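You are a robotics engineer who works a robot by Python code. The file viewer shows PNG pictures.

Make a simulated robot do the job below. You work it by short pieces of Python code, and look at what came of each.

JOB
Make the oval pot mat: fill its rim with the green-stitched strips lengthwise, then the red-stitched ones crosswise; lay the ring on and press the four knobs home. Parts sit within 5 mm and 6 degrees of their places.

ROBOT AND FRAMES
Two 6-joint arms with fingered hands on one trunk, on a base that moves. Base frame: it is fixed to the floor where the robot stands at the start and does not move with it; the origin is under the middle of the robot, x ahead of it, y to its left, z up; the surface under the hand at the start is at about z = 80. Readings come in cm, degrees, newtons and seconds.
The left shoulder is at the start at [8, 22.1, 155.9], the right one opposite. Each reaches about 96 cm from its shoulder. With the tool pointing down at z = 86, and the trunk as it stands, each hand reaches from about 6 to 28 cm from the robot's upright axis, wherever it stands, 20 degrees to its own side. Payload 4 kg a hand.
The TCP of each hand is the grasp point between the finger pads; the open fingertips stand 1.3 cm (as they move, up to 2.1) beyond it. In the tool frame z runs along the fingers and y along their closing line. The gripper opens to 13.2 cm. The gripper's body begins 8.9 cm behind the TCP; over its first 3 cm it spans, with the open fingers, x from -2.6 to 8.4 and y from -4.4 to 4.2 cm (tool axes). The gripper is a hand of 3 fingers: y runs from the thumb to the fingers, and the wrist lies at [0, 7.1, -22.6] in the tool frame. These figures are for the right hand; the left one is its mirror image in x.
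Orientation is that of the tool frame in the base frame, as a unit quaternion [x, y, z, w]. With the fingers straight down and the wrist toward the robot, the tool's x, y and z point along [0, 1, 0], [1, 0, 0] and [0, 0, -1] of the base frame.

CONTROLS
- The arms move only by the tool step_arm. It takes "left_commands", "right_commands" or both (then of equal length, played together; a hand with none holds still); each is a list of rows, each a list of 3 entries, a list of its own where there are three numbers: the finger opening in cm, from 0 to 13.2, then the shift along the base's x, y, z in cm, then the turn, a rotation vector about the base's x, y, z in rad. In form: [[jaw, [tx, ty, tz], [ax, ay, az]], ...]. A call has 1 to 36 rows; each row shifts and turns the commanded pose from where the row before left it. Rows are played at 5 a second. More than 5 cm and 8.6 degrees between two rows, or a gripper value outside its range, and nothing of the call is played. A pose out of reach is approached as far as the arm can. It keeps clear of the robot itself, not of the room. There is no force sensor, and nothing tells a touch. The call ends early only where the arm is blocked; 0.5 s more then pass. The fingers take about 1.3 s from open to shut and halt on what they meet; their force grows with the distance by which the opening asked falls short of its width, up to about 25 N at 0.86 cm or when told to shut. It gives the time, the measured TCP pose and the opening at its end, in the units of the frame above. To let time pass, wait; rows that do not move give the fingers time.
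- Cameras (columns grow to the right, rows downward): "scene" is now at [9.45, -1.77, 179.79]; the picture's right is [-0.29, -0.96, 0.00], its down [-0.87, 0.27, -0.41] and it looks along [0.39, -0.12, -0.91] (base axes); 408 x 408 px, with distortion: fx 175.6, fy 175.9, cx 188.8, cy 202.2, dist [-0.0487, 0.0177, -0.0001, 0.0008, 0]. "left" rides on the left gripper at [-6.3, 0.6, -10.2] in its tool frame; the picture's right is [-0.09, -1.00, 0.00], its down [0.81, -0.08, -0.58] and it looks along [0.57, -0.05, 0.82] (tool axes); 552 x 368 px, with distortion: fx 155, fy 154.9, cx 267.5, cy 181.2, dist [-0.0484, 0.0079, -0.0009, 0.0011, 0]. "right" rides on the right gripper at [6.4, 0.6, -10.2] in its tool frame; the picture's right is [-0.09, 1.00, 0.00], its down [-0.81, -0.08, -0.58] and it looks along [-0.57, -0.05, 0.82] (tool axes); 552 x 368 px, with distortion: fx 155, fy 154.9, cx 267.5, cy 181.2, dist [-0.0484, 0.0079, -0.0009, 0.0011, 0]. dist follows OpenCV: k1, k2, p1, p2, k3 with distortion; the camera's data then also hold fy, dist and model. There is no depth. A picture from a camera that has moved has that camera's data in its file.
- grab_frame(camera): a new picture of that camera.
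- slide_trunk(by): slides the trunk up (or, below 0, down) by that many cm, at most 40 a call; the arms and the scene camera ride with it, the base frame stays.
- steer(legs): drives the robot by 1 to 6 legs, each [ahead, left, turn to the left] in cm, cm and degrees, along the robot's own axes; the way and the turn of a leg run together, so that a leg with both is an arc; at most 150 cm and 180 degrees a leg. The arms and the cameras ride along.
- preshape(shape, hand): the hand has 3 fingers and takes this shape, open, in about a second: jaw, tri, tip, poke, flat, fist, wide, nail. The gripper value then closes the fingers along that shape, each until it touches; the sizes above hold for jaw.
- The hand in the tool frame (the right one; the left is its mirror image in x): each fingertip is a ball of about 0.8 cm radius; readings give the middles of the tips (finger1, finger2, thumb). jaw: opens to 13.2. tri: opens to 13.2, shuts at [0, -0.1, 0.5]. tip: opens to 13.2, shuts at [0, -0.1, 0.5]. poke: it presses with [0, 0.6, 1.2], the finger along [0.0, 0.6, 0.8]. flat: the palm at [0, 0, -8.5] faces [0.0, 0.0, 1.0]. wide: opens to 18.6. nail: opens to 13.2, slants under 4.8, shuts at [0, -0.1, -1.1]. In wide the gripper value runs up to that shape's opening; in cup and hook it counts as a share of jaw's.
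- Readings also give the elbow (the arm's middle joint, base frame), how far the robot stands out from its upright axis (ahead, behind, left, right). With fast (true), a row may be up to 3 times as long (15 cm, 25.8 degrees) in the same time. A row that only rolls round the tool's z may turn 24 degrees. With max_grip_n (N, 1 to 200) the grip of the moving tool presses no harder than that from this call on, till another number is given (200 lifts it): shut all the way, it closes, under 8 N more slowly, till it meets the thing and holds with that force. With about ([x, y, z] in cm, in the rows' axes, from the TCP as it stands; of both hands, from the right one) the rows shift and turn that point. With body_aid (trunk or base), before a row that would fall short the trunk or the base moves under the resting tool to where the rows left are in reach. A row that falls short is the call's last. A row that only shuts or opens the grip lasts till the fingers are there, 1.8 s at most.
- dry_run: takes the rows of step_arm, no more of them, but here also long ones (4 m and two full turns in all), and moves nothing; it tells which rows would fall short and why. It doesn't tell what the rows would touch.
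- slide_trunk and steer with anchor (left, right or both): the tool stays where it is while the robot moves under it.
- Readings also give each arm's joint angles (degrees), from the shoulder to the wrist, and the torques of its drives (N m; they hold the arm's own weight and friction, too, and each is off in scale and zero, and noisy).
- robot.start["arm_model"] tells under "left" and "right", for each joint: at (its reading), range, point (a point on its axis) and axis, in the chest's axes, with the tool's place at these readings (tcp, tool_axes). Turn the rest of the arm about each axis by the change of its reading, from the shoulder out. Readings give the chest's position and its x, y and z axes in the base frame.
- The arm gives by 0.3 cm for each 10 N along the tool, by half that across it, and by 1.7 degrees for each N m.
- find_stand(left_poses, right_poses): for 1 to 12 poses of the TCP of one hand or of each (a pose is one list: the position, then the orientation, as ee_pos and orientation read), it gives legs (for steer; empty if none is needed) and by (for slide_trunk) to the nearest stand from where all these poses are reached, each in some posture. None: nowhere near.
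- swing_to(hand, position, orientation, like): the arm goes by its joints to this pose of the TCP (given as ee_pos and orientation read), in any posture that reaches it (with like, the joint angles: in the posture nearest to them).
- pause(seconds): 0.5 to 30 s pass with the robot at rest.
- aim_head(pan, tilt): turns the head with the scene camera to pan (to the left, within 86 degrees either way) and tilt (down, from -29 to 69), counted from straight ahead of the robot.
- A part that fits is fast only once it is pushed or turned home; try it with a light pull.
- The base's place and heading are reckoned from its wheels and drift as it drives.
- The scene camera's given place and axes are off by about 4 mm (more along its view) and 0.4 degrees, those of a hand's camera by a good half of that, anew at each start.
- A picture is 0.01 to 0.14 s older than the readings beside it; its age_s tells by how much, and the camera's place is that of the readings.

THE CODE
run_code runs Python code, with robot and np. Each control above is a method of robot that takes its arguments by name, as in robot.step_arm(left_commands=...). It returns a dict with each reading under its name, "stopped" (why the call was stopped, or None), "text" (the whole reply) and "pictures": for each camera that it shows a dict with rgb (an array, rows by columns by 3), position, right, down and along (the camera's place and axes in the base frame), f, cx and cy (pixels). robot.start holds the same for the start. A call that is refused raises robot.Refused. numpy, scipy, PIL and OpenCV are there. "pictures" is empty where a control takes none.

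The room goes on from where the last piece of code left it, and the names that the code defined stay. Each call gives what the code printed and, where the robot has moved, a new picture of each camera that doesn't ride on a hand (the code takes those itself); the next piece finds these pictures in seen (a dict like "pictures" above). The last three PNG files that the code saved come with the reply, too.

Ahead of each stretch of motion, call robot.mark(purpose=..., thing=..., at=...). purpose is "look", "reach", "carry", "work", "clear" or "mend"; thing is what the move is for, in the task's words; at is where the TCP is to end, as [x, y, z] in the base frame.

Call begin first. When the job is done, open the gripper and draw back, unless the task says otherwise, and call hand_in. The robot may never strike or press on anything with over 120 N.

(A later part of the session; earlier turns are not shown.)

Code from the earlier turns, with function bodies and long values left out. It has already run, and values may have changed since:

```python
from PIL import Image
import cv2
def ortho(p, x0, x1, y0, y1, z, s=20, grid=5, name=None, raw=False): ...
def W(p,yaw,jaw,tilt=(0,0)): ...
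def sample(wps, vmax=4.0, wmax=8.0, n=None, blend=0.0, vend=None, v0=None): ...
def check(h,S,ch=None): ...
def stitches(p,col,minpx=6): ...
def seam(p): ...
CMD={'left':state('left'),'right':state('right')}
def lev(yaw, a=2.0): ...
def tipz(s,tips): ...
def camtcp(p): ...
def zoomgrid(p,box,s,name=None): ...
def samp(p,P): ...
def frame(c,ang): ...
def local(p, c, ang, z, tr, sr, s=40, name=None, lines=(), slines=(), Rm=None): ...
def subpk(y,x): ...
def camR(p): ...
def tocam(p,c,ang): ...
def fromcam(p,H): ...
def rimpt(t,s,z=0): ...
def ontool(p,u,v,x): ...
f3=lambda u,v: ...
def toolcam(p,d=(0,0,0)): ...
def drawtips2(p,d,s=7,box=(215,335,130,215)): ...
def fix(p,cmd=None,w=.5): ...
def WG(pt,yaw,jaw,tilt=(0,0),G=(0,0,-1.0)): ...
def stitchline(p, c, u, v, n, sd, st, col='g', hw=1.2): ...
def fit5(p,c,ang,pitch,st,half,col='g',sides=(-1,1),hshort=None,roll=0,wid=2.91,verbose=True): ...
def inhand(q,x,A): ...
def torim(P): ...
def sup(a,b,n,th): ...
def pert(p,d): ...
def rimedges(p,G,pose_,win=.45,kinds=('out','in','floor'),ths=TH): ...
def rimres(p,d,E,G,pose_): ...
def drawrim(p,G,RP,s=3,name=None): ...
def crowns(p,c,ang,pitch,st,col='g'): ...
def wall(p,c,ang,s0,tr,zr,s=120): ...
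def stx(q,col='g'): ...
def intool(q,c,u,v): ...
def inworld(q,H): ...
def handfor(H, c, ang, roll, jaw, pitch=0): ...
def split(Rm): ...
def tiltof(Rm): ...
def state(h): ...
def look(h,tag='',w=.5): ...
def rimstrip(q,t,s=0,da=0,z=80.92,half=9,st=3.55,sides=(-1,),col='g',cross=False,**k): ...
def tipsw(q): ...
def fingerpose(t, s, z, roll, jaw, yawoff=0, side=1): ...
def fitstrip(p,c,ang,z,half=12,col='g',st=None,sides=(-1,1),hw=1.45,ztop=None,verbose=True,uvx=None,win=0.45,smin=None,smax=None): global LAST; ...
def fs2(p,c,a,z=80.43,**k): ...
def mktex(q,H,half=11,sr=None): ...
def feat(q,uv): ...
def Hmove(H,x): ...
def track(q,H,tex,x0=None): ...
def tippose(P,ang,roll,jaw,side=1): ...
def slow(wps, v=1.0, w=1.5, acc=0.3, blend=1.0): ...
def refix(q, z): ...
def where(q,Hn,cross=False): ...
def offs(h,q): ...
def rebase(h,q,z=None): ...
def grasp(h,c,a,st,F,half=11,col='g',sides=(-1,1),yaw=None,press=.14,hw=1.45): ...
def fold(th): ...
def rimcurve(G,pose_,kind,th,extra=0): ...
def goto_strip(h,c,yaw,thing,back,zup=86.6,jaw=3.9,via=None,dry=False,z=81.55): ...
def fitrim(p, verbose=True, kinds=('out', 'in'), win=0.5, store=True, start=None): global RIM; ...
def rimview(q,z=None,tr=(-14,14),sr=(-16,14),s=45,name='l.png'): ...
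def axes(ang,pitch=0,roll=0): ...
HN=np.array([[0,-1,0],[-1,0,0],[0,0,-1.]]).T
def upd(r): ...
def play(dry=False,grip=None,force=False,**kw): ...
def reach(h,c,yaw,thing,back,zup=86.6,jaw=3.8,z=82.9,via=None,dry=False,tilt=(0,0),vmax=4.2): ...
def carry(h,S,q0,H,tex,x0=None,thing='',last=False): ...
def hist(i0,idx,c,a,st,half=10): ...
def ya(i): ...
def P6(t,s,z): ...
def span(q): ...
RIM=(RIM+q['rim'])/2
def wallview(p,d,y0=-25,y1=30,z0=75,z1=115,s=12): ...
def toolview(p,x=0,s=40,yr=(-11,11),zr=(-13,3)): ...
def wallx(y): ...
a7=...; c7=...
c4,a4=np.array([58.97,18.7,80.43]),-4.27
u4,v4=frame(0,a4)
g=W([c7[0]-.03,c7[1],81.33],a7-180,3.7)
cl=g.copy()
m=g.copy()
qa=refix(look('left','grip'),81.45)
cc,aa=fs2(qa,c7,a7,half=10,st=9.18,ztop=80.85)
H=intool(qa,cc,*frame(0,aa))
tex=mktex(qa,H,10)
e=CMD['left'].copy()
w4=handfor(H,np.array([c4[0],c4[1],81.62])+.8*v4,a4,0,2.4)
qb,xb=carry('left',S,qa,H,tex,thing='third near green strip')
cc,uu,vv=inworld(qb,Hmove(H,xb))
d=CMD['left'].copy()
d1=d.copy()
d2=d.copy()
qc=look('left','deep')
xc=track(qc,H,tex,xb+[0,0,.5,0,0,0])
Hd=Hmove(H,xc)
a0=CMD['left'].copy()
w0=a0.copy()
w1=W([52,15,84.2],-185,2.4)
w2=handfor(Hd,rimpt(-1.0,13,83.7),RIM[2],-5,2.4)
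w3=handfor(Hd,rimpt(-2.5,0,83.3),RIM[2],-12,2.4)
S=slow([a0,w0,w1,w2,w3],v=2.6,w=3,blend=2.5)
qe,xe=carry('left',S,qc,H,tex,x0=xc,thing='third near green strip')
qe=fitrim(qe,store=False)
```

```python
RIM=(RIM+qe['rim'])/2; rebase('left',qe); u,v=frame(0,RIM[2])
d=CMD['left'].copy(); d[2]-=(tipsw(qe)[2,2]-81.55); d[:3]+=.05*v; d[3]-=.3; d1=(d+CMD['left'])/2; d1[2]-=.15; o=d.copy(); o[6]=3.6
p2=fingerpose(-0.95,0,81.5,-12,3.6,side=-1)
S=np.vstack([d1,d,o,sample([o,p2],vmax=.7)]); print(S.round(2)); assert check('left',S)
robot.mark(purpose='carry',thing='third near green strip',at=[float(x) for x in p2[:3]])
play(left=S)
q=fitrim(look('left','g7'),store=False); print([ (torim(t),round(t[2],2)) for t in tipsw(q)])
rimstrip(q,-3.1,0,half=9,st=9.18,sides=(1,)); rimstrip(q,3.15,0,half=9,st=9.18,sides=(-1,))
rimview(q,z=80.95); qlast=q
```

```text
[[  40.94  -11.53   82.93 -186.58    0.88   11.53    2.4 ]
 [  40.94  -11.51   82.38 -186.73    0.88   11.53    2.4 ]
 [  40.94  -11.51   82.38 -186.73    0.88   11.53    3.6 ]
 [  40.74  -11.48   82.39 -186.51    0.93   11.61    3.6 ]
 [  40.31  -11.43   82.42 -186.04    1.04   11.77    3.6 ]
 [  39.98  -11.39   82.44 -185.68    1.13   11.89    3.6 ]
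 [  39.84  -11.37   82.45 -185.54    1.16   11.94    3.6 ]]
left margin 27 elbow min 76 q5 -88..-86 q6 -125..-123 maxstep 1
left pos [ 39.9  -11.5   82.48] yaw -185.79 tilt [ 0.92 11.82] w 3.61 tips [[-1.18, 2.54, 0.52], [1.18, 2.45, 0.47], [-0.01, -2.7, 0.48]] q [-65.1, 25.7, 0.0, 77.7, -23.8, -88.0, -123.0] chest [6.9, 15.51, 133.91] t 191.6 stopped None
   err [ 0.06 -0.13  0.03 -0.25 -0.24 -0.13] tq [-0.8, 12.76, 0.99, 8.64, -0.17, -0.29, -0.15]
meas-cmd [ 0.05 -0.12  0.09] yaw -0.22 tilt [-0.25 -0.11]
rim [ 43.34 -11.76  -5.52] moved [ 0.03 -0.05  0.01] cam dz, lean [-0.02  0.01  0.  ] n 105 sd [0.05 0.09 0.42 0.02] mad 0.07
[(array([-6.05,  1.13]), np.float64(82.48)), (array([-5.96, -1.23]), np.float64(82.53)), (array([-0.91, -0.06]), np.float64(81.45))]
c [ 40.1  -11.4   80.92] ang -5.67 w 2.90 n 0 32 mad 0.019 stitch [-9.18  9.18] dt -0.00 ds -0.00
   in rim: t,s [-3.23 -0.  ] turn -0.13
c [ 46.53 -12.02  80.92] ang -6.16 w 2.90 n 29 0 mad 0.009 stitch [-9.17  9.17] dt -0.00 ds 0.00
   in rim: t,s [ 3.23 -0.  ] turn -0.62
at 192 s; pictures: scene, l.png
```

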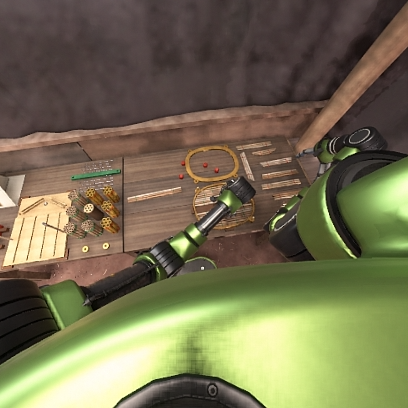

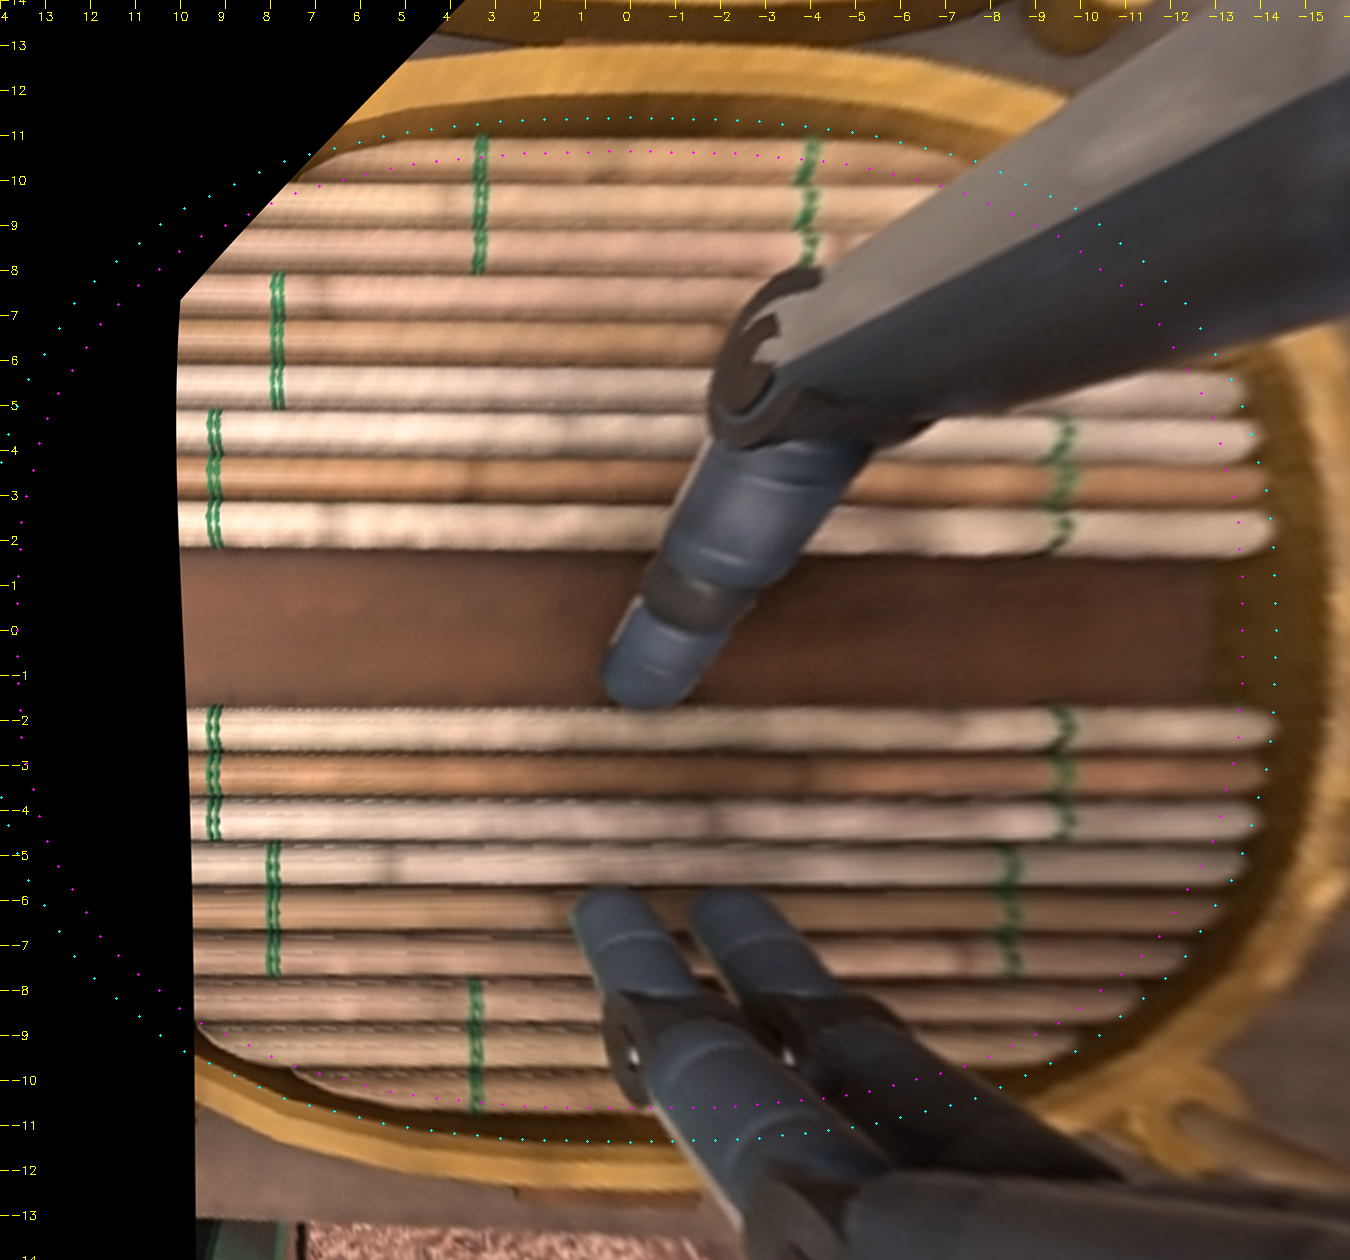

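```python
RIM=(RIM+q['rim'])/2; rebase('left',q)
reach('left',c4[:2],a4-180,'green centre strip',back=.4*u,jaw=3.6,zup=86.0,z=82.6,via=[W([49,8,85.5],-185,3.6,(0,3))])
q=look('left','g4'); c4,a4=fs2(q,c4,a4,half=10,st=9.45,ztop=80.85); print(intool(q,c4,*frame(0,a4))[0])
local(q,c4,a4,80.45,(-4,4),(-16,12),s=45,name='l.png',lines=(-1.45,1.45),slines=(-9.45,9.45))
```

```text
left margin 13 elbow min 78 q5 -91..-72 q6 -159..-124 maxstep 8
left pos [58.97 18.89 82.56] yaw -184.46 tilt [0.25 0.23] w 3.53 tips [[-1.23, 2.55, 0.59], [1.15, 2.52, 0.67], [-0.01, -2.7, 0.48]] q [-26.5, 6.6, 0.0, 103.4, -14.7, -72.7, -158.3] chest [7.0, 15.75, 133.87] t 195.6 stopped None
   err [ 0.    0.19 -0.04 -0.19  0.25  0.23] tq [0.54, 9.12, 0.66, 9.57, -0.29, 0.65, -0.18]
meas-cmd [ 0.02  0.15 -0.07] yaw -0.12 tilt [0.19 0.21]
c [58.72 18.69 80.43] ang -4.30 w 2.88 n 36 39 mad 0.007 stitch [-9.47  9.47] dt 0.00 ds -0.00
[0.10803168 0.24698242 2.13791647]
at 196 s; pictures: scene, l.png
```

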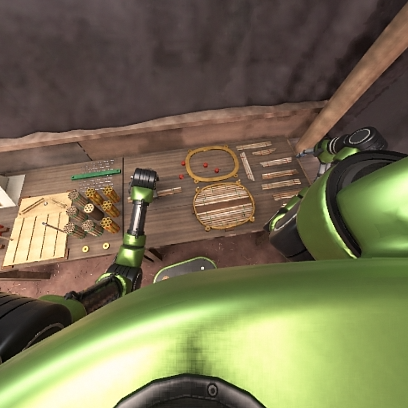

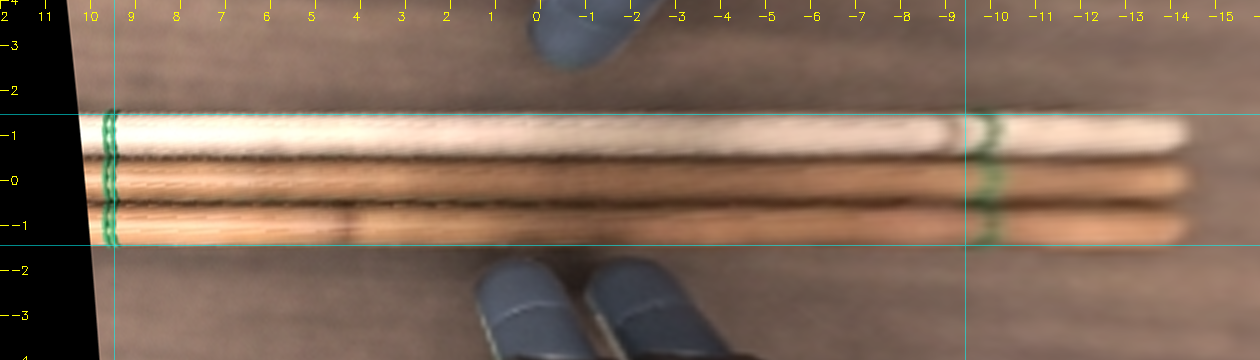

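```python
rebase('left',q)
robot.mark(purpose='reach',thing='green centre strip',at=[float(c4[0]),float(c4[1]),81.35])
g=W([c4[0]-.03,c4[1],81.30],a4-180,3.6); cl=g.copy(); cl[6]=2.4; m=g.copy(); m[2]=81.6
play(left=np.array([m,g,cl]),grip=2.8)
qa=refix(look('left','grip'),81.45); cc,aa=fs2(qa,c4,a4,half=10,st=9.45,ztop=80.85); H=intool(qa,cc,*frame(0,aa)); tex=mktex(qa,H,10); print(H[0],span(qa))
rebase('left',qa,z=81.33)
e=CMD['left'].copy(); e[2]+=.1; w1=e.copy(); w1[:3]+=[-.2,0,.8]; w2=W([54,18,83.4],-184.6,2.4); w3=handfor(H,rimpt(.6,25,83.1),RIM[2],0,2.4)
S=np.vstack([e,slow([e,w1,w2,w3],v=1.3,w=1.5,blend=1.5)]); print(len(S))
qb,xb=carry('left',S,qa,H,tex,thing='green centre strip'); print('span',span(qb))
Image.fromarray(cv2.resize(qb['rgb'],None,fx=2,fy=2,interpolation=cv2.INTER_CUBIC)).save('a.png')
```

```text
left pos [58.75 18.81 81.55] yaw -184.46 tilt [0.08 0.08] w 2.78 tips [[-1.23, 2.25, 0.48], [1.21, 2.0, 0.5], [0.01, -2.29, 0.41]] q [-26.9, 5.8, 0.0, 102.3, -15.1, -70.9, -157.4] chest [6.97, 15.75, 133.87] t 196.9 stopped None
   err [ 0.06  0.12  0.25 -0.16  0.08  0.08] tq [-0.47, 7.07, 0.78, 7.97, -0.49, 0.18, -0.13]
meas-cmd [-0.01  0.03  0.22] yaw -0.11 tilt [0.06 0.05]
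c [58.71 18.69 80.43] ang -4.15 w 2.88 n 32 34 mad 0.012 stitch [-9.45   nan] dt 0.00 ds 0.00
[ 0.01681025 -0.02575358  1.01995938] 4.42
15
left margin 14 elbow min 102 q5 -81..-71 q6 -158..-145 maxstep 2
left pos [46.35 13.08 84.07] yaw -185.27 tilt [-0.15  0.17] w 2.69 tips [[-1.23, 2.25, 0.48], [1.21, 2.0, 0.5], [0.04, -2.23, 0.43]] q [-44.5, -3.6, 0.0, 117.5, -24.1, -81.5, -144.1] chest [6.92, 15.75, 133.92] t 200.4 stopped None
   err [ 0.04 -0.03 -0.05  0.52 -0.21  0.12] tq [-0.78, 5.98, 0.53, 10.12, -0.52, 0.38, -0.18]
meas-cmd [ 0.   -0.08 -0.06] yaw 0.5 tilt [-0.23  0.06]
in hand: across -0.00 along 0.01 up -0.03 pitch -0.2 roll 0.2 turn 0.3  rms 0.031
span 4.36
at 200 s; pictures: scene, a.png
```

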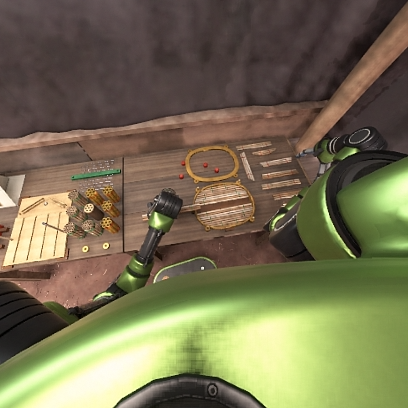

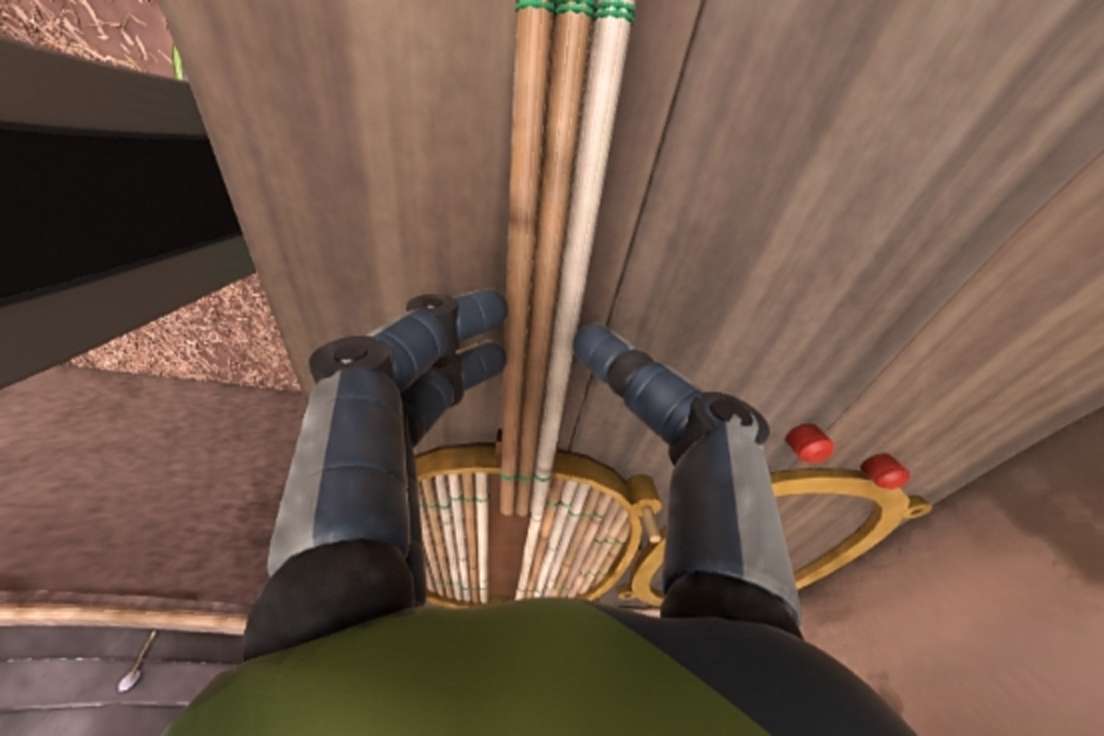

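```python
rebase('left',qb); Hd=Hmove(H,xb)
w1=handfor(Hd,rimpt(0,14,83.15),RIM[2],0,2.4); w2=handfor(Hd,rimpt(0,0,83.0),RIM[2],0,2.4)
S=slow([CMD['left'],w1,w2],v=1.5,w=1.5,blend=3); print(len(S))
qe,xe=carry('left',S,qb,H,tex,x0=xb,thing='green centre strip'); print('span',span(qe))
qe=fitrim(qe,store=False); where(qe,Hmove(H,xe)); print(tipsw(qe).round(2))
rimview(qe,z=82.2)
```

```text
20
left margin 28 elbow min 79 q5 -85..-81 q6 -144..-123 maxstep 3
left pos [ 43.16 -11.78  83.97] yaw -186.32 tilt [ 0.65 -0.04] w 2.44 tips [[-1.17, 2.03, 0.49], [1.21, 1.97, 0.45], [0.07, -2.06, 0.39]] q [-66.5, 25.0, 0.0, 79.7, -34.3, -83.7, -122.7] chest [6.86, 15.65, 133.94] t 204.8 stopped None
   err [-0.14 -0.05 -0.08 -0.22  0.39  0.08] tq [-0.51, 13.91, 0.05, 9.73, -0.63, 0.44, -0.09]
meas-cmd [-0.08  0.01 -0.02] yaw -0.23 tilt [0.29 0.12]
in hand: across 0.14 along 1.21 up -0.37 pitch -9.3 roll 2.7 turn 2.3  rms 0.151
span 4.06
rim [ 43.37 -11.68  -5.75] moved [ 0.04  0.06 -0.22] cam dz, lean [-0.03 -0.   -0.01] n 118 sd [0.05 0.08 0.35 0.02] mad 0.09
held part: t,s [0.11 1.21] z 82.63 turn 1.99 roll -2.8 pitch -8.8
[[ 41.38 -10.33  83.54]
 [ 41.17 -12.7   83.55]
 [ 45.31 -12.01  83.62]]
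at 205 s; pictures: scene, l.png
```

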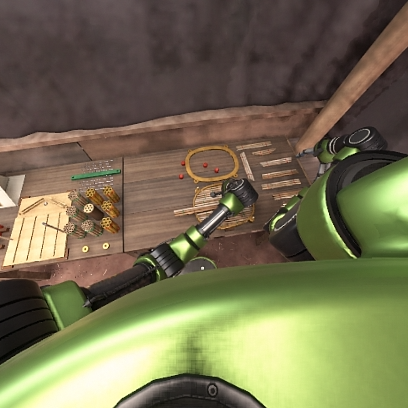

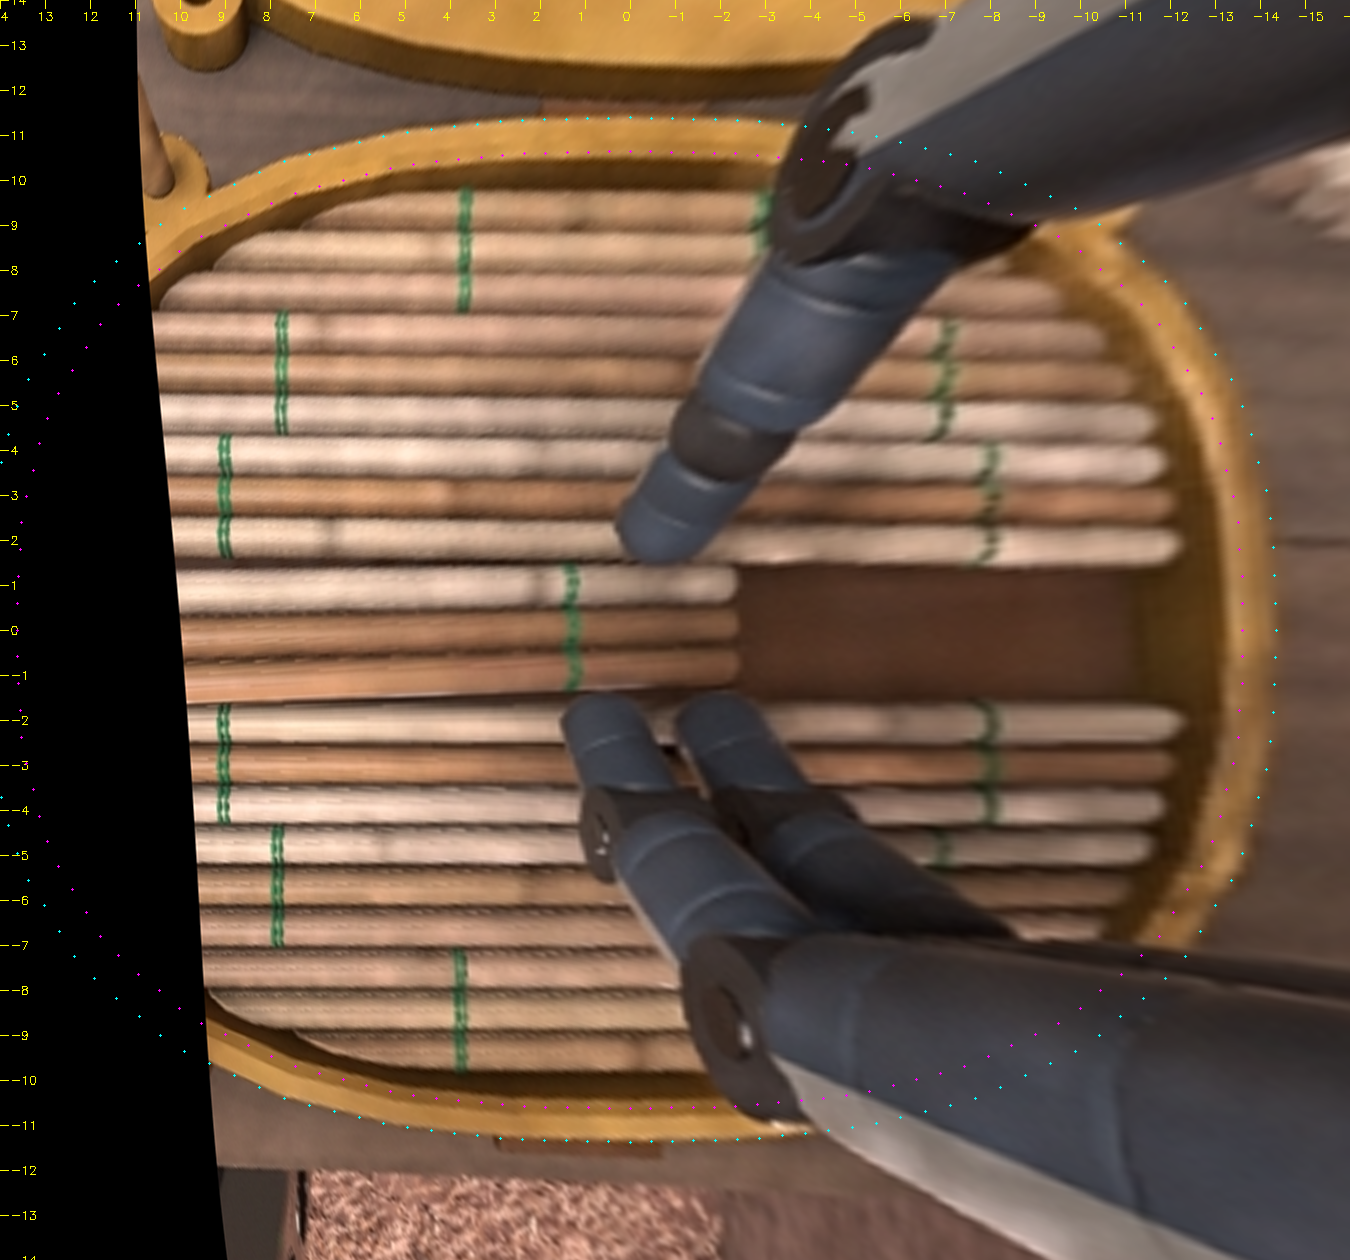

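```python
rebase('left',qe); RIM=(2*RIM+qe['rim'])/3
c=rimpt(-.1,10.3,82.32); a=RIM[2]+1
for it in range(2): c,a=fitstrip(qe,c,a,c[2],half=13,st=9.45,sides=(-1,1),uvx=axes(a,5.7),smin=-7,smax=-.5,win=.25)
print(torim(c),a-RIM[2]); G4c,G4a=c,a
g=handfor((np.array([-.3,0,.5]),HN),c+[0,0,.08],a,0,3.8,pitch=5.7); hv=g.copy(); hv[:3]+=[-.1,-1.5,.9]
S=sample([CMD['left'],hv,g],vmax=2.6,blend=1); S[:,6]=3.8; print(S.round(2)); assert check('left',S)
robot.mark(purpose='mend',thing='green centre strip',at=[float(x) for x in g[:3]])
play(left=S)
q=fitrim(look('left','g4'),store=False); print(tipsw(q).round(2))
for it in range(2): c,a=fitstrip(q,c,a,c[2],half=10,st=9.45,sides=(-1,1),uvx=axes(a,5.7),smin=2,smax=9,win=.3)
print(intool(q,c,*axes(a,5.7))[0],torim(c),a-RIM[2])
local(q,c,a,c[2],(-5,5),(-16,12),s=45,name='l.png',lines=(-1.45,1.45),slines=(-9.45,9.45),Rm=axes(a,5.7))
```

```text
c [44.17 -1.25 82.34] ang -3.97 w 2.94 n 13 13 mad 0.007 stitch [-9.25   nan] dt -0.10 ds 0.20
c [44.17 -1.25 82.34] ang -3.97 w 2.94 n 13 13 mad 0.009 stitch [-9.45   nan] dt 0.00 ds -0.00
[-0.2 10.5] 1.6306957782366194
[[  43.36  -10.68   83.99 -185.97    1.06   -0.1     3.8 ]
 [  43.57   -8.39   83.93 -185.37    2.46   -0.19    3.8 ]
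 [  43.77   -6.09   83.87 -184.76    3.86   -0.28    3.8 ]
 [  43.98   -3.8    83.8  -184.16    5.25   -0.37    3.8 ]
 [  44.1    -2.19   83.24 -183.97    5.69   -0.4     3.8 ]
 [  44.14   -1.59   82.89 -183.97    5.69   -0.4     3.8 ]]
left margin 27 elbow min 81 q5 -88..-84 q6 -130..-124 maxstep 3
left pos [44.12 -1.66 82.89] yaw -183.98 tilt [ 5.41 -0.76] w 3.82 tips [[-1.2, 2.64, 0.49], [1.21, 2.57, 0.47], [0.01, -2.83, 0.35]] q [-61.8, 14.0, 0.0, 93.9, -35.9, -87.9, -129.3] chest [6.83, 15.69, 133.95] t 206.5 stopped None
   err [-0.02 -0.07  0.   -0.   -0.28 -0.36] tq [0.53, 9.64, 0.64, 8.92, -0.55, 0.03, -0.26]
meas-cmd [ 0.01 -0.07  0.03] yaw -0.04 tilt [-0.26 -0.34]
rim [ 43.36 -11.66  -5.59] moved [0.02 0.05 0.02] cam dz, lean [0.08 0.01 0.  ] n 64 sd [0.06 0.03 0.74 0.06] mad 0.21
[[41.61 -0.21 82.59]
 [41.51 -2.61 82.38]
 [46.98 -1.8  82.65]]
c [44.13 -1.36 82.33] ang -3.65 w 2.92 n 14 14 mad 0.004 stitch [-9.57   nan] dt -0.03 ds -0.12
c [44.14 -1.36 82.33] ang -3.59 w 2.91 n 14 14 mad 0.006 stitch [-9.45   nan] dt 0.01 ds 0.00
[-0.2025821   0.03537805  0.67419728] [-0.22 10.38] 2.0174908472286273
at 207 s; pictures: scene, l.png
```

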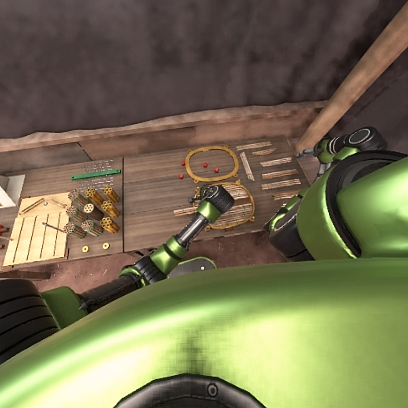

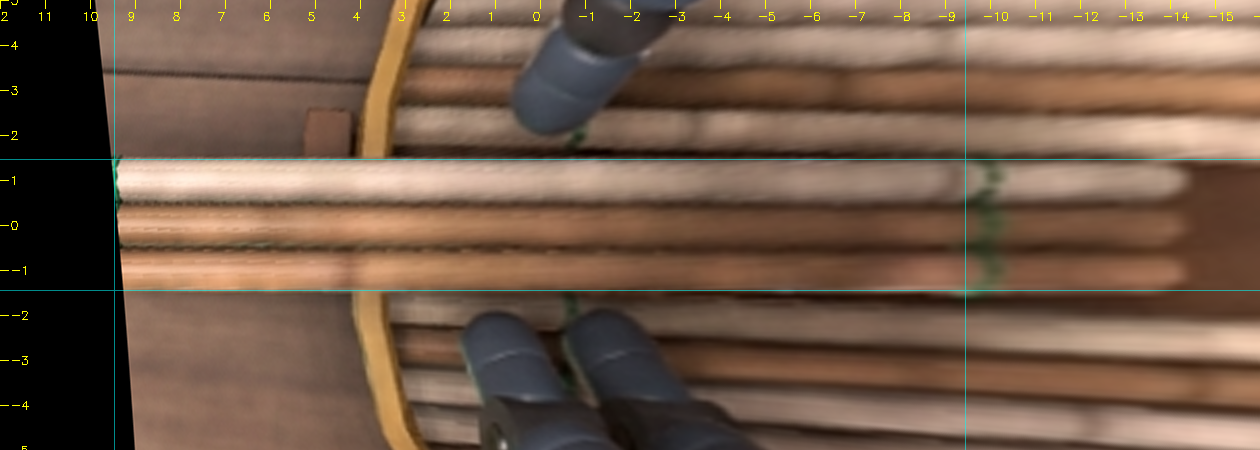

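```python
rebase('left',q)
g=CMD['left'].copy(); g[2]-=.1; g[3]+=.3; cl=g.copy(); cl[6]=2.4
play(left=np.array([g,cl]),grip=2.8)
qa=fitrim(look('left','g4'),store=False)
for it in range(2): c,a=fitstrip(qa,c,a,c[2],half=10,st=9.45,sides=(-1,1),uvx=axes(a,5.7),smin=2,smax=9,win=.3)
H=intool(qa,c,*axes(a,5.7)); tex=mktex(qa,H,10); print(H[0],span(qa)); rebase('left',qa)
w1=handfor(H,rimpt(-.1,9.3,82.6),RIM[2]+1,0,2.4,5.5); w2=handfor(H,rimpt(0,.5,82.5),RIM[2],0,2.4,2.5)
S=slow([CMD['left'],w1,w2],v=2.0,w=2,blend=1); print(len(S))
robot.mark(purpose='mend',thing='green centre strip',at=[float(x) for x in w2[:3]])
assert check('left',S); play(left=S); qe=look('left','g4'); xe=track(qe,H,tex); print('span',span(qe))
qe=fitrim(qe,store=False); where(qe,Hmove(H,xe)); print(tipsw(qe).round(2))
rimview(qe,z=82.2)
qr=look('right','g4'); rimview(qr,z=82.2,tr=(-8,8),sr=(-17,17),s=36,name='r.png');
```

```text
left pos [44.11 -1.61 82.91] yaw -183.73 tilt [ 5.59 -0.26] w 2.82 tips [[-1.24, 2.25, 0.42], [1.18, 2.31, 0.57], [-0.03, -2.2, 0.39]] q [-61.7, 14.2, 0.0, 93.7, -35.8, -88.4, -129.3] chest [6.85, 15.62, 134.03] t 207.8 stopped None
   err [-0.04  0.02  0.03 -0.03  0.05  0.34] tq [0.13, 9.14, 0.32, 7.41, -0.6, 0.39, -0.24]
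meas-cmd [-0.02  0.05  0.08] yaw 0.01 tilt [0.02 0.37]
rim [ 43.36 -11.68  -5.63] moved [ 0.01  0.03 -0.02] cam dz, lean [ 0.07  0.01 -0.  ] n 66 sd [0.06 0.03 0.77 0.05] mad 0.25
c [44.06 -1.4  82.32] ang -4.20 w 2.92 n 15 15 mad 0.005 stitch [-9.49   nan] dt -0.08 ds -0.04
c [44.06 -1.4  82.32] ang -4.19 w 2.92 n 15 15 mad 0.006 stitch [-9.45   nan] dt 0.00 ds -0.00
[-0.13349155  0.09150444  0.68793166] 4.48
8
left margin 27 elbow min 76 q5 -88..-83 q6 -130..-122 maxstep 3
left pos [ 43.53 -11.25  82.91] yaw -185.35 tilt [2.61 0.2 ] w 2.71 tips [[-1.24, 2.25, 0.42], [1.18, 2.31, 0.57], [0.04, -2.08, 0.48]] q [-66.5, 25.8, 0.0, 76.8, -35.5, -83.9, -121.8] chest [6.94, 15.55, 133.93] t 210.1 stopped None
   err [ 0.06  0.13 -0.27 -0.24  0.24  0.26] tq [-0.96, 13.95, 0.89, 9.68, -0.62, 0.38, -0.24]
meas-cmd [ 0.04  0.04 -0.22] yaw -0.2 tilt [0.23 0.17]
in hand: across -0.00 along 0.00 up -0.09 pitch 0.2 roll -2.3 turn -0.3  rms 0.042
span 4.36
rim [ 43.33 -11.74  -5.87] moved [-0.01 -0.03 -0.27] cam dz, lean [-0.09  0.02 -0.02] n 114 sd [0.05 0.08 0.35 0.02] mad 0.07
held part: t,s [0.02 0.54] z 82.21 turn -0.46 roll 2.1 pitch 3.0
[[ 41.37  -9.9   82.63]
 [ 41.09 -12.29  82.37]
 [ 45.56 -11.57  82.49]]
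meas-cmd [ 0.03 -0.01  0.  ] yaw -0.13 tilt [0.21 0.01]
at 210 s; pictures: scene, l.png, r.png
```

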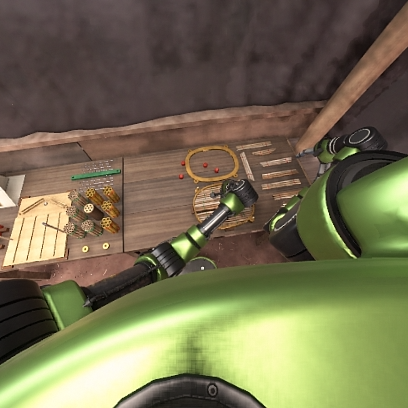

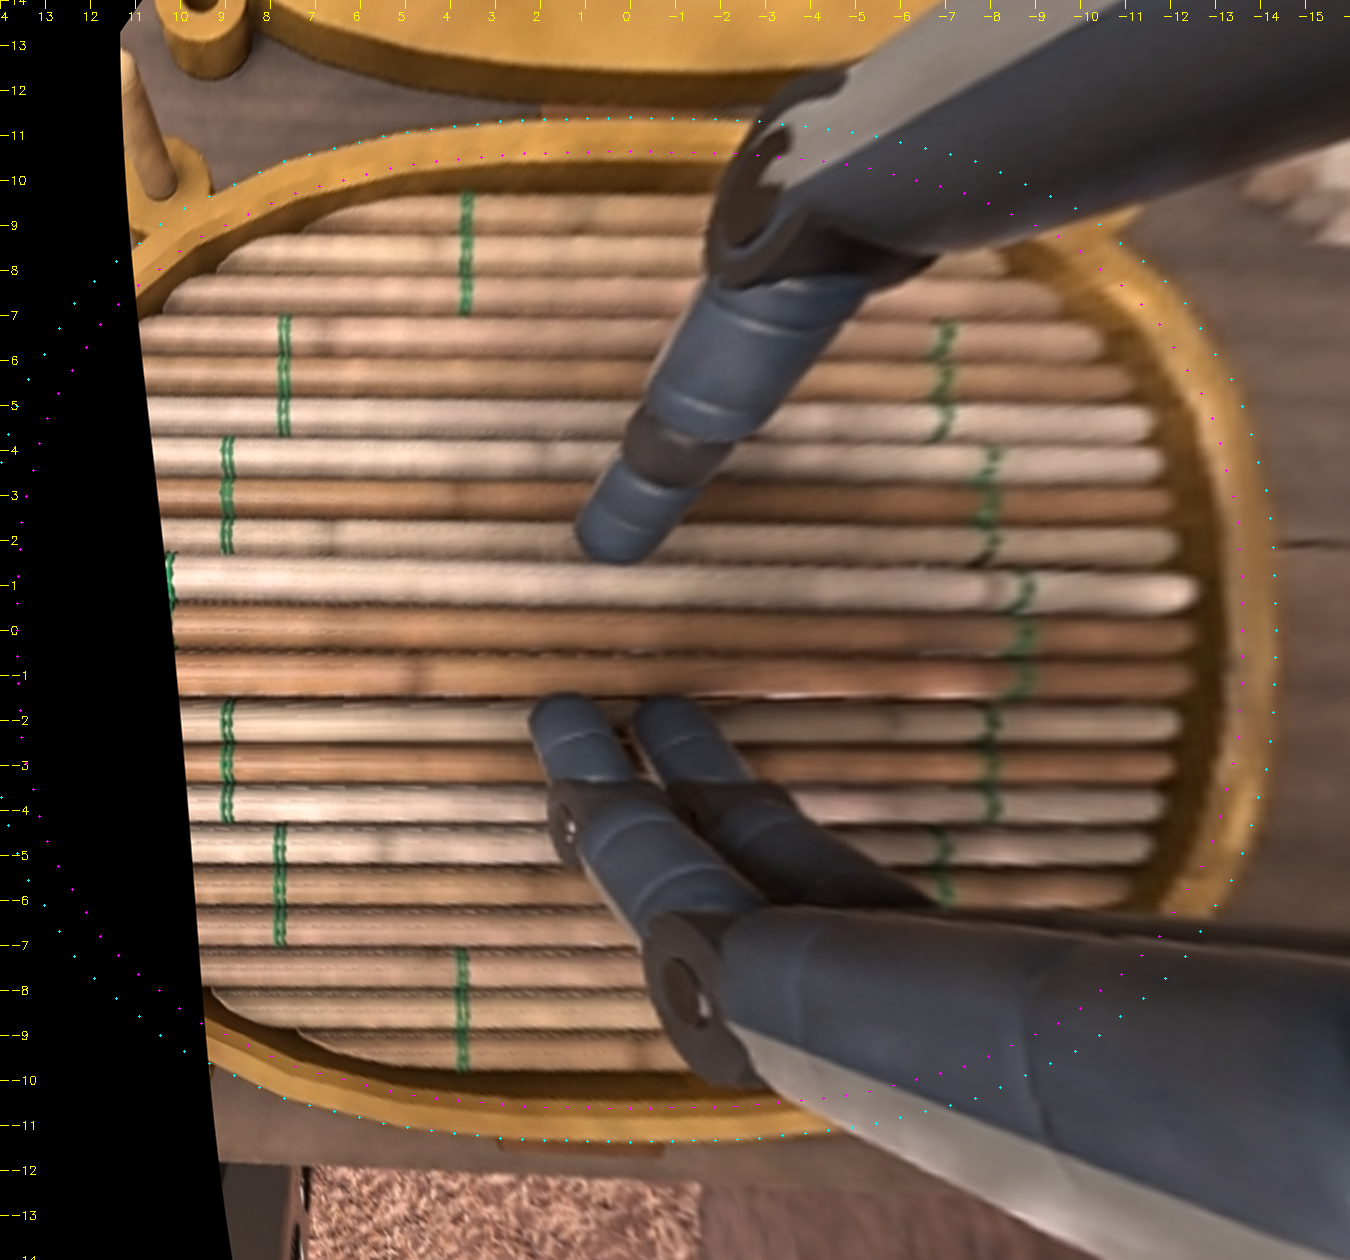

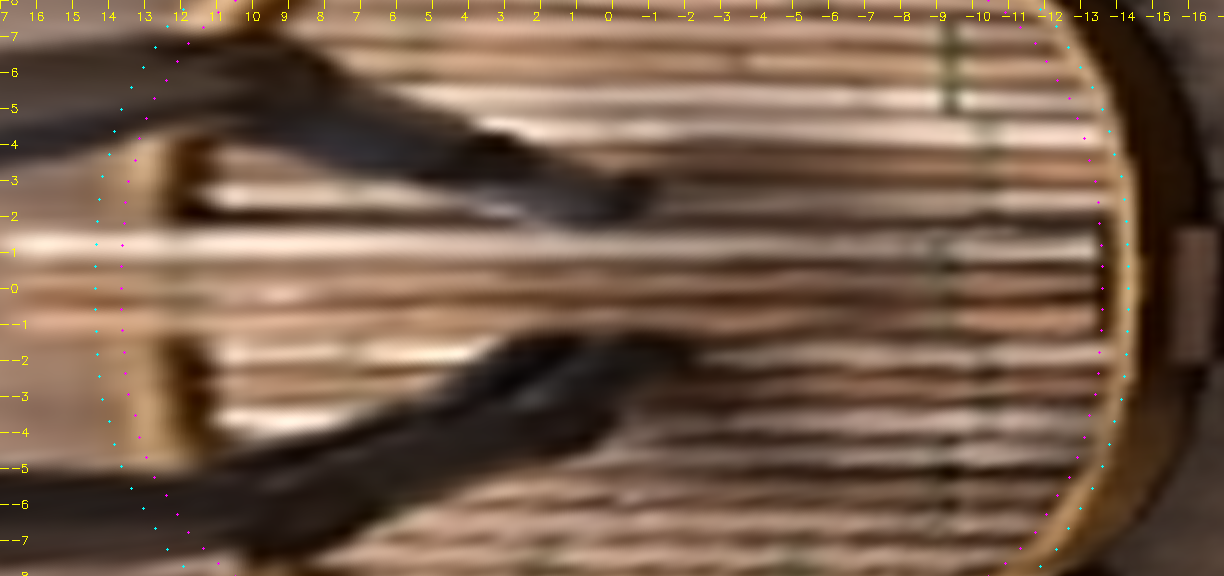

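```python
rebase('left',qe); Hd=Hmove(H,xe); u,v=frame(0,RIM[2])
w1=handfor(Hd,rimpt(0.02,-.05,82.2),RIM[2]-.15,2,2.4,2.6); w2=handfor(Hd,rimpt(0.02,-.05,82.05),RIM[2]-.15,2,2.4,.8); o=w2.copy(); o[6]=3.6
print(w1,w2,CMD['left'])
robot.mark(purpose='carry',thing='green centre strip',at=[float(x) for x in w2[:3]])
play(left=np.array([w1,w1,w2,w2,o]))
q=fitrim(look('left','g4'),store=False); print(tipsw(q).round(2))
rimstrip(q,0,0,half=9,st=9.45,sides=(-1,1),win=.15)
rimview(q,z=81.3)
qr=look('right','g4'); rimview(qr,z=81.3,tr=(-12,12),sr=(-17,17),s=36,name='r.png');
```

```text
[  43.44513495  -11.94165465   82.97594547 -185.01155154    2.26174056
    0.23932917    2.4       ] [  43.44758733  -11.9173221    82.83083245 -185.0188539     0.47084149
    0.419713      2.4       ] [  43.49783626  -11.36112563   82.98199593 -185.2379985     2.51802072
    0.03183942    2.4       ]
left pos [ 43.42 -11.9   82.96] yaw -184.78 tilt [0.58 0.38] w 3.61 tips [[-1.21, 2.64, 0.51], [1.2, 2.8, 0.55], [-0.01, -2.58, 0.44]] q [-66.3, 25.5, 0.0, 77.2, -34.7, -82.8, -120.4] chest [6.91, 15.57, 133.93] t 212.1 stopped None
   err [-0.03  0.02  0.13  0.24  0.11 -0.04] tq [-0.12, 13.48, 1.25, 8.44, -0.6, 0.18, -0.12]
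meas-cmd [0.01 0.01 0.12] yaw 0.18 tilt [ 0.05 -0.14]
rim [ 43.35 -11.73  -5.76] moved [ 0.   -0.02 -0.15] cam dz, lean [ 0.02 -0.   -0.01] n 109 sd [0.05 0.08 0.35 0.02] mad 0.06
[[ 40.92 -10.48  82.42]
 [ 40.56 -12.86  82.36]
 [ 46.02 -12.11  82.46]]
c [ 43.34 -11.81  80.92] ang -5.79 w 2.93 n 35 35 mad 0.007 stitch [-9.45  9.54] dt 0.00 ds 0.05
   in rim: t,s [ 0.   -0.09] turn -0.19
meas-cmd [ 0.02 -0.01  0.01] yaw -0.13 tilt [0.21 0.01]
at 212 s; pictures: scene, l.png, r.png
```

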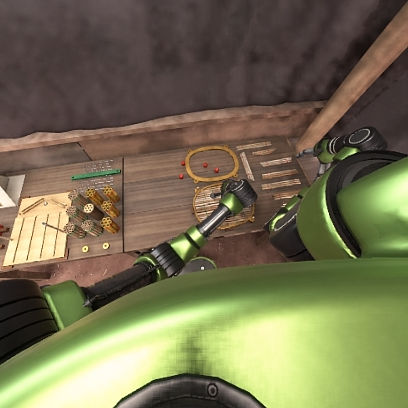

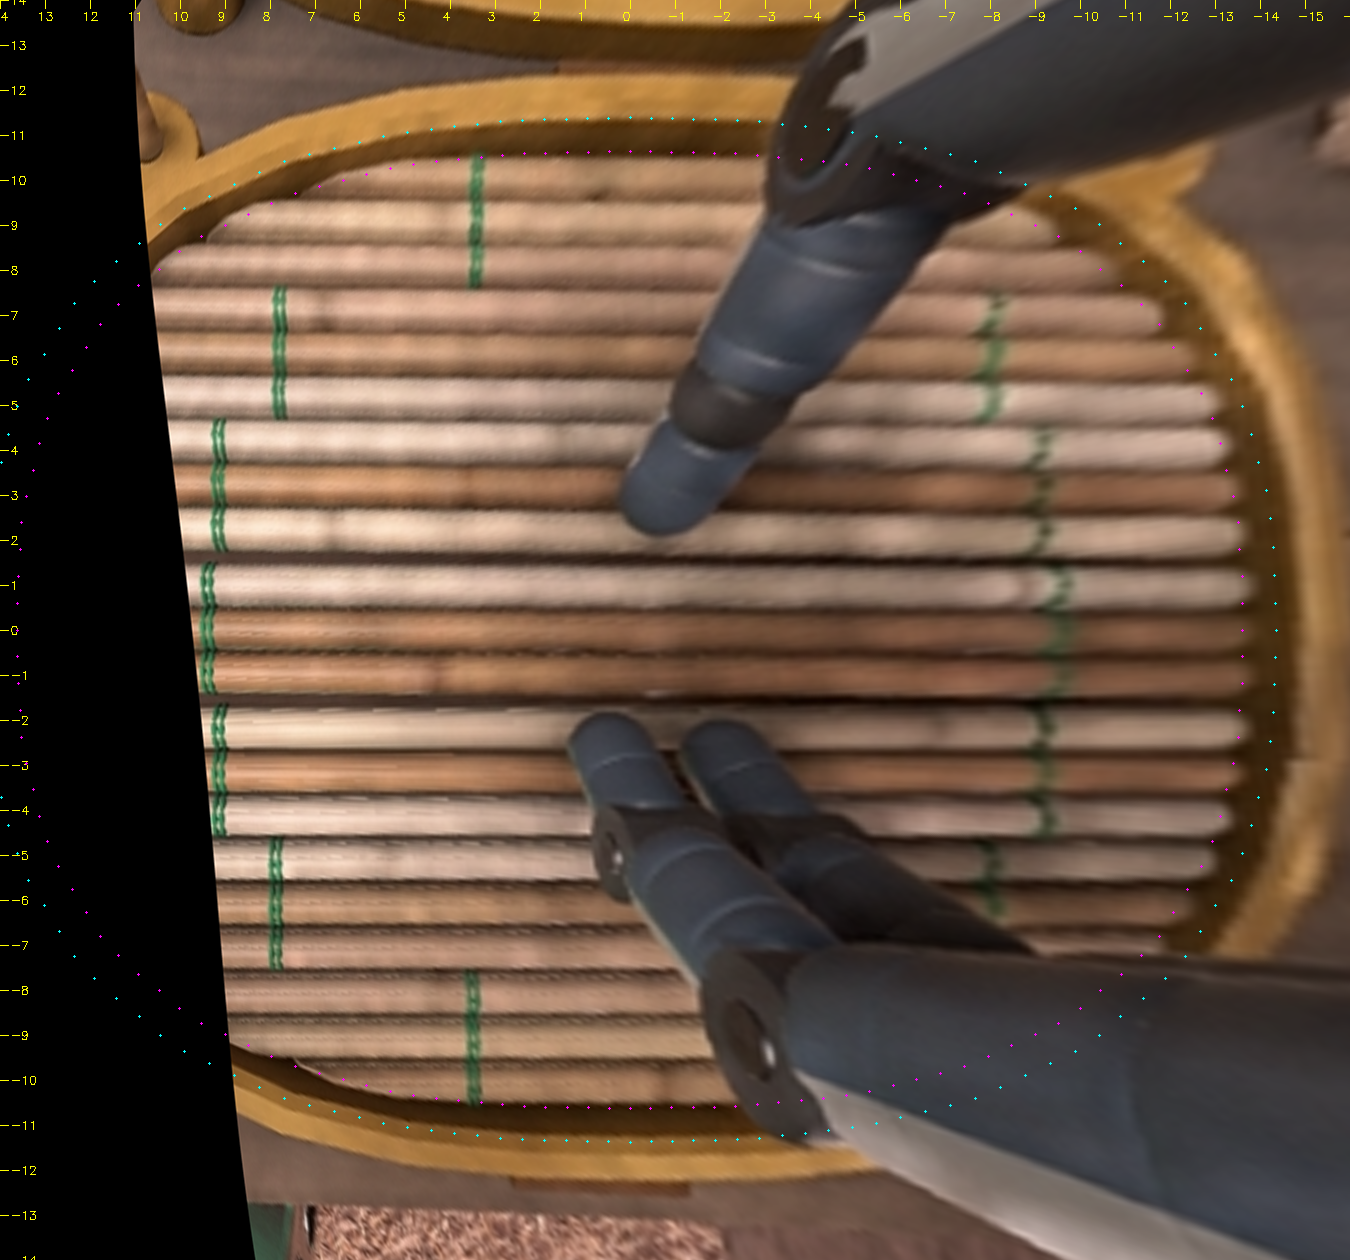

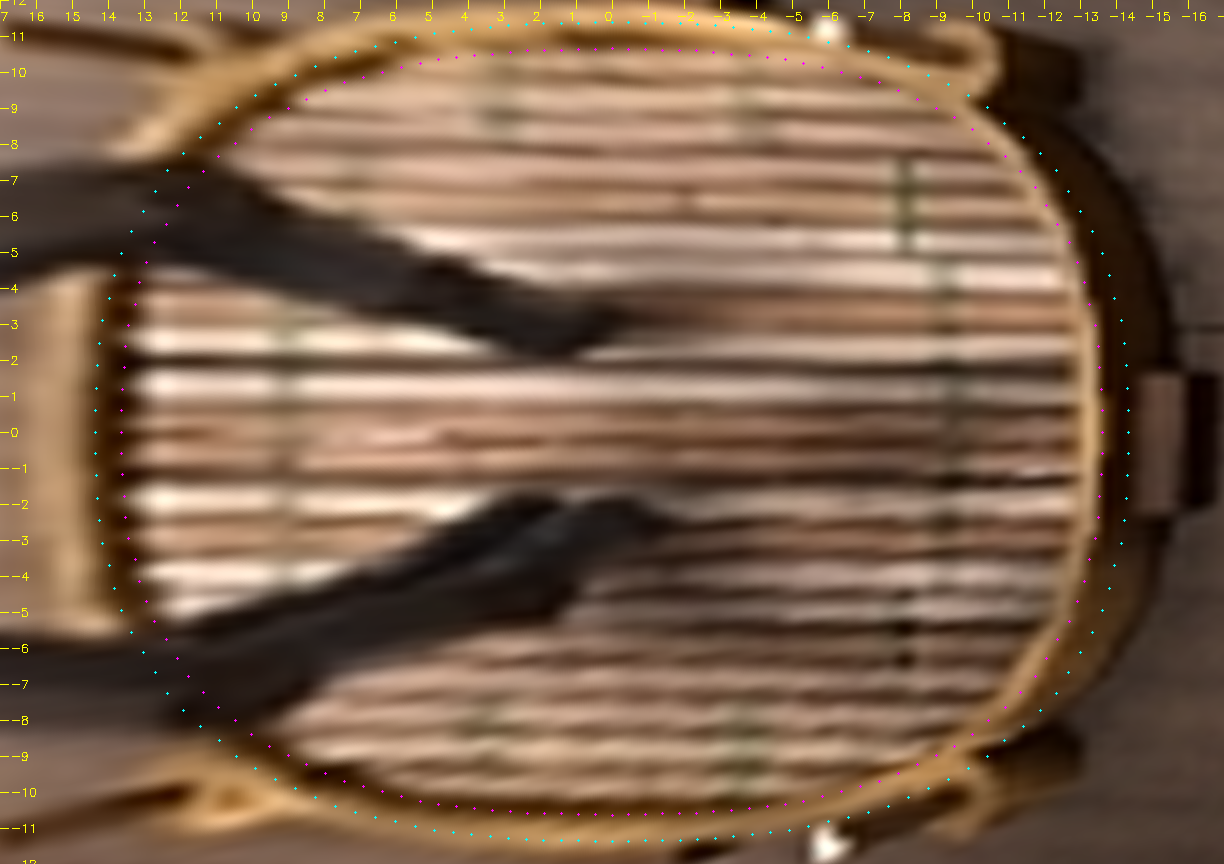

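```python
QG=q; QR0=qr
ortho(qr,22,80,-64,-24,80.6,22,2,'a.png')
print(stitches(qr,'r'))
```

```text
[(np.float64(76.55712756632178), np.float64(12.638813715550068), 9), (np.float64(213.70690199853993), np.float64(17.028511881111598), 9), (np.float64(229.07534618063087), np.float64(19.19917789404862), 17), (np.float64(532.0954467257438), np.float64(55.9037216686868), 15), (np.float64(521.4510720432542), np.float64(71.36663845960953), 8), (np.float64(297.99403525639667), np.float64(76.69309187458039), 64), (np.float64(537.1396525437177), np.float64(84.49801291801224), 11), (np.float64(160.30025242339372), np.float64(82.86682855569374), 40), (np.float64(512.3457999787923), np.float64(83.80107499517395), 6), (np.float64(214.18706656235645), np.float64(86.10971735017114), 50), (np.float64(477.52770605505106), np.float64(95.86662971951375), 7), (np.float64(441.6170649124383), np.float64(96.38114154672873), 6), (np.float64(252.0560464701084), np.float64(97.56302255274186), 30), (np.float64(332.20295737124104), np.float64(102.54999894891635), 12), (np.float64(519.8256344870332), np.float64(104.6027370997392), 15), (np.float64(368.50838281187765), np.float64(103.35770700812988), 33), (np.float64(292.99635111162644), np.float64(111.92633425475151), 6), (np.float64(323.98137409392916), np.float64(123.69218243884332), 54), (np.float64(426.34059887914674), np.float64(117.73299441939679), 7), (np.float64(98.94083675934735), np.float64(130.98185419545035), 24), (np.float64(133.94184738711832), np.float64(132.55542213682403), 31), (np.float64(437.3795614617124), np.float64(138.42860692946687), 9), (np.float64(424.4863348508058), np.float64(148.41932191737618), 11), (np.float64(187.0461865298046), np.float64(155.20836932677844), 11), (np.float64(316.12002068617477), np.float64(154.19612910866263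), 11), (np.float64(148.08540452030067), np.float64(158.98000396022888), 19), (np.float64(287.67534535113964), np.float64(162.52053014168138), 18), (np.float64(545.1468384480262), np.float64(160.27298668365103), 10), (np.float64(226.43479296102055), np.float64(167.99296521367876), 11), (np.float64(406.07343284142354), np.float64(177.8082901266614), 15), (np.float64(492.69769862762075), np.float64(180.79652401407157), 15), (np.float64(521.1476140584922), np.float64(179.74065236039246), 7), (np.float64(511.0898313513587), np.float64(183.60736229005352), 9), (np.float64(339.36061099753243), np.float64(182.3513488387984), 9), (np.float64(418.1292834718449), np.float64(190.4225280654167), 7), (np.float64(467.3209407354738), np.float64(185.570878540813), 6), (np.float64(548.1975135369651), np.float64(200.50501936079857), 26), (np.float64(542.316121399013), np.float64(215.91841005135709), 27), (np.float64(423.55808180705964), np.float64(213.40764403312275), 9), (np.float64(204.90081245694827), np.float64(217.21019948080038), 58), (np.float64(316.99628727472185), np.float64(227.8363739814305), 32), (np.float64(225.6018790060736), np.float64(233.763144637621), 11), (np.float64(338.3871801848618), np.float64(251.4194641130483), 44), (np.float64(209.00827551983232), np.float64(244.2124592743146), 62), (np.float64(308.90183089510253), np.float64(261.05162137404295), 34), (np.float64(198.86193591835325), np.float64(252.4762362715115), 42), (np.float64(423.88800441634464), np.float64(264.98393713194463), 23), (np.float64(213.34739508662722), np.float64(264.2464486205993), 27), (np.float64(230.15173956391982), np.float64(262.8744278922475), 6), (np.float64(250.11876130000198), np.float64(266.66069773353064), 7), (np.float64(220.4328991581337), np.float64(274.20657834070335), 37), (np.float64(279.5029981364948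), np.float64(272.4180793898316), 20), (np.float64(434.63074391892025), np.float64(283.72508433839477), 8), (np.float64(243.10939146758642), np.float64(303.5594694378021), 8)]
at 212 s; pictures: a.png
```

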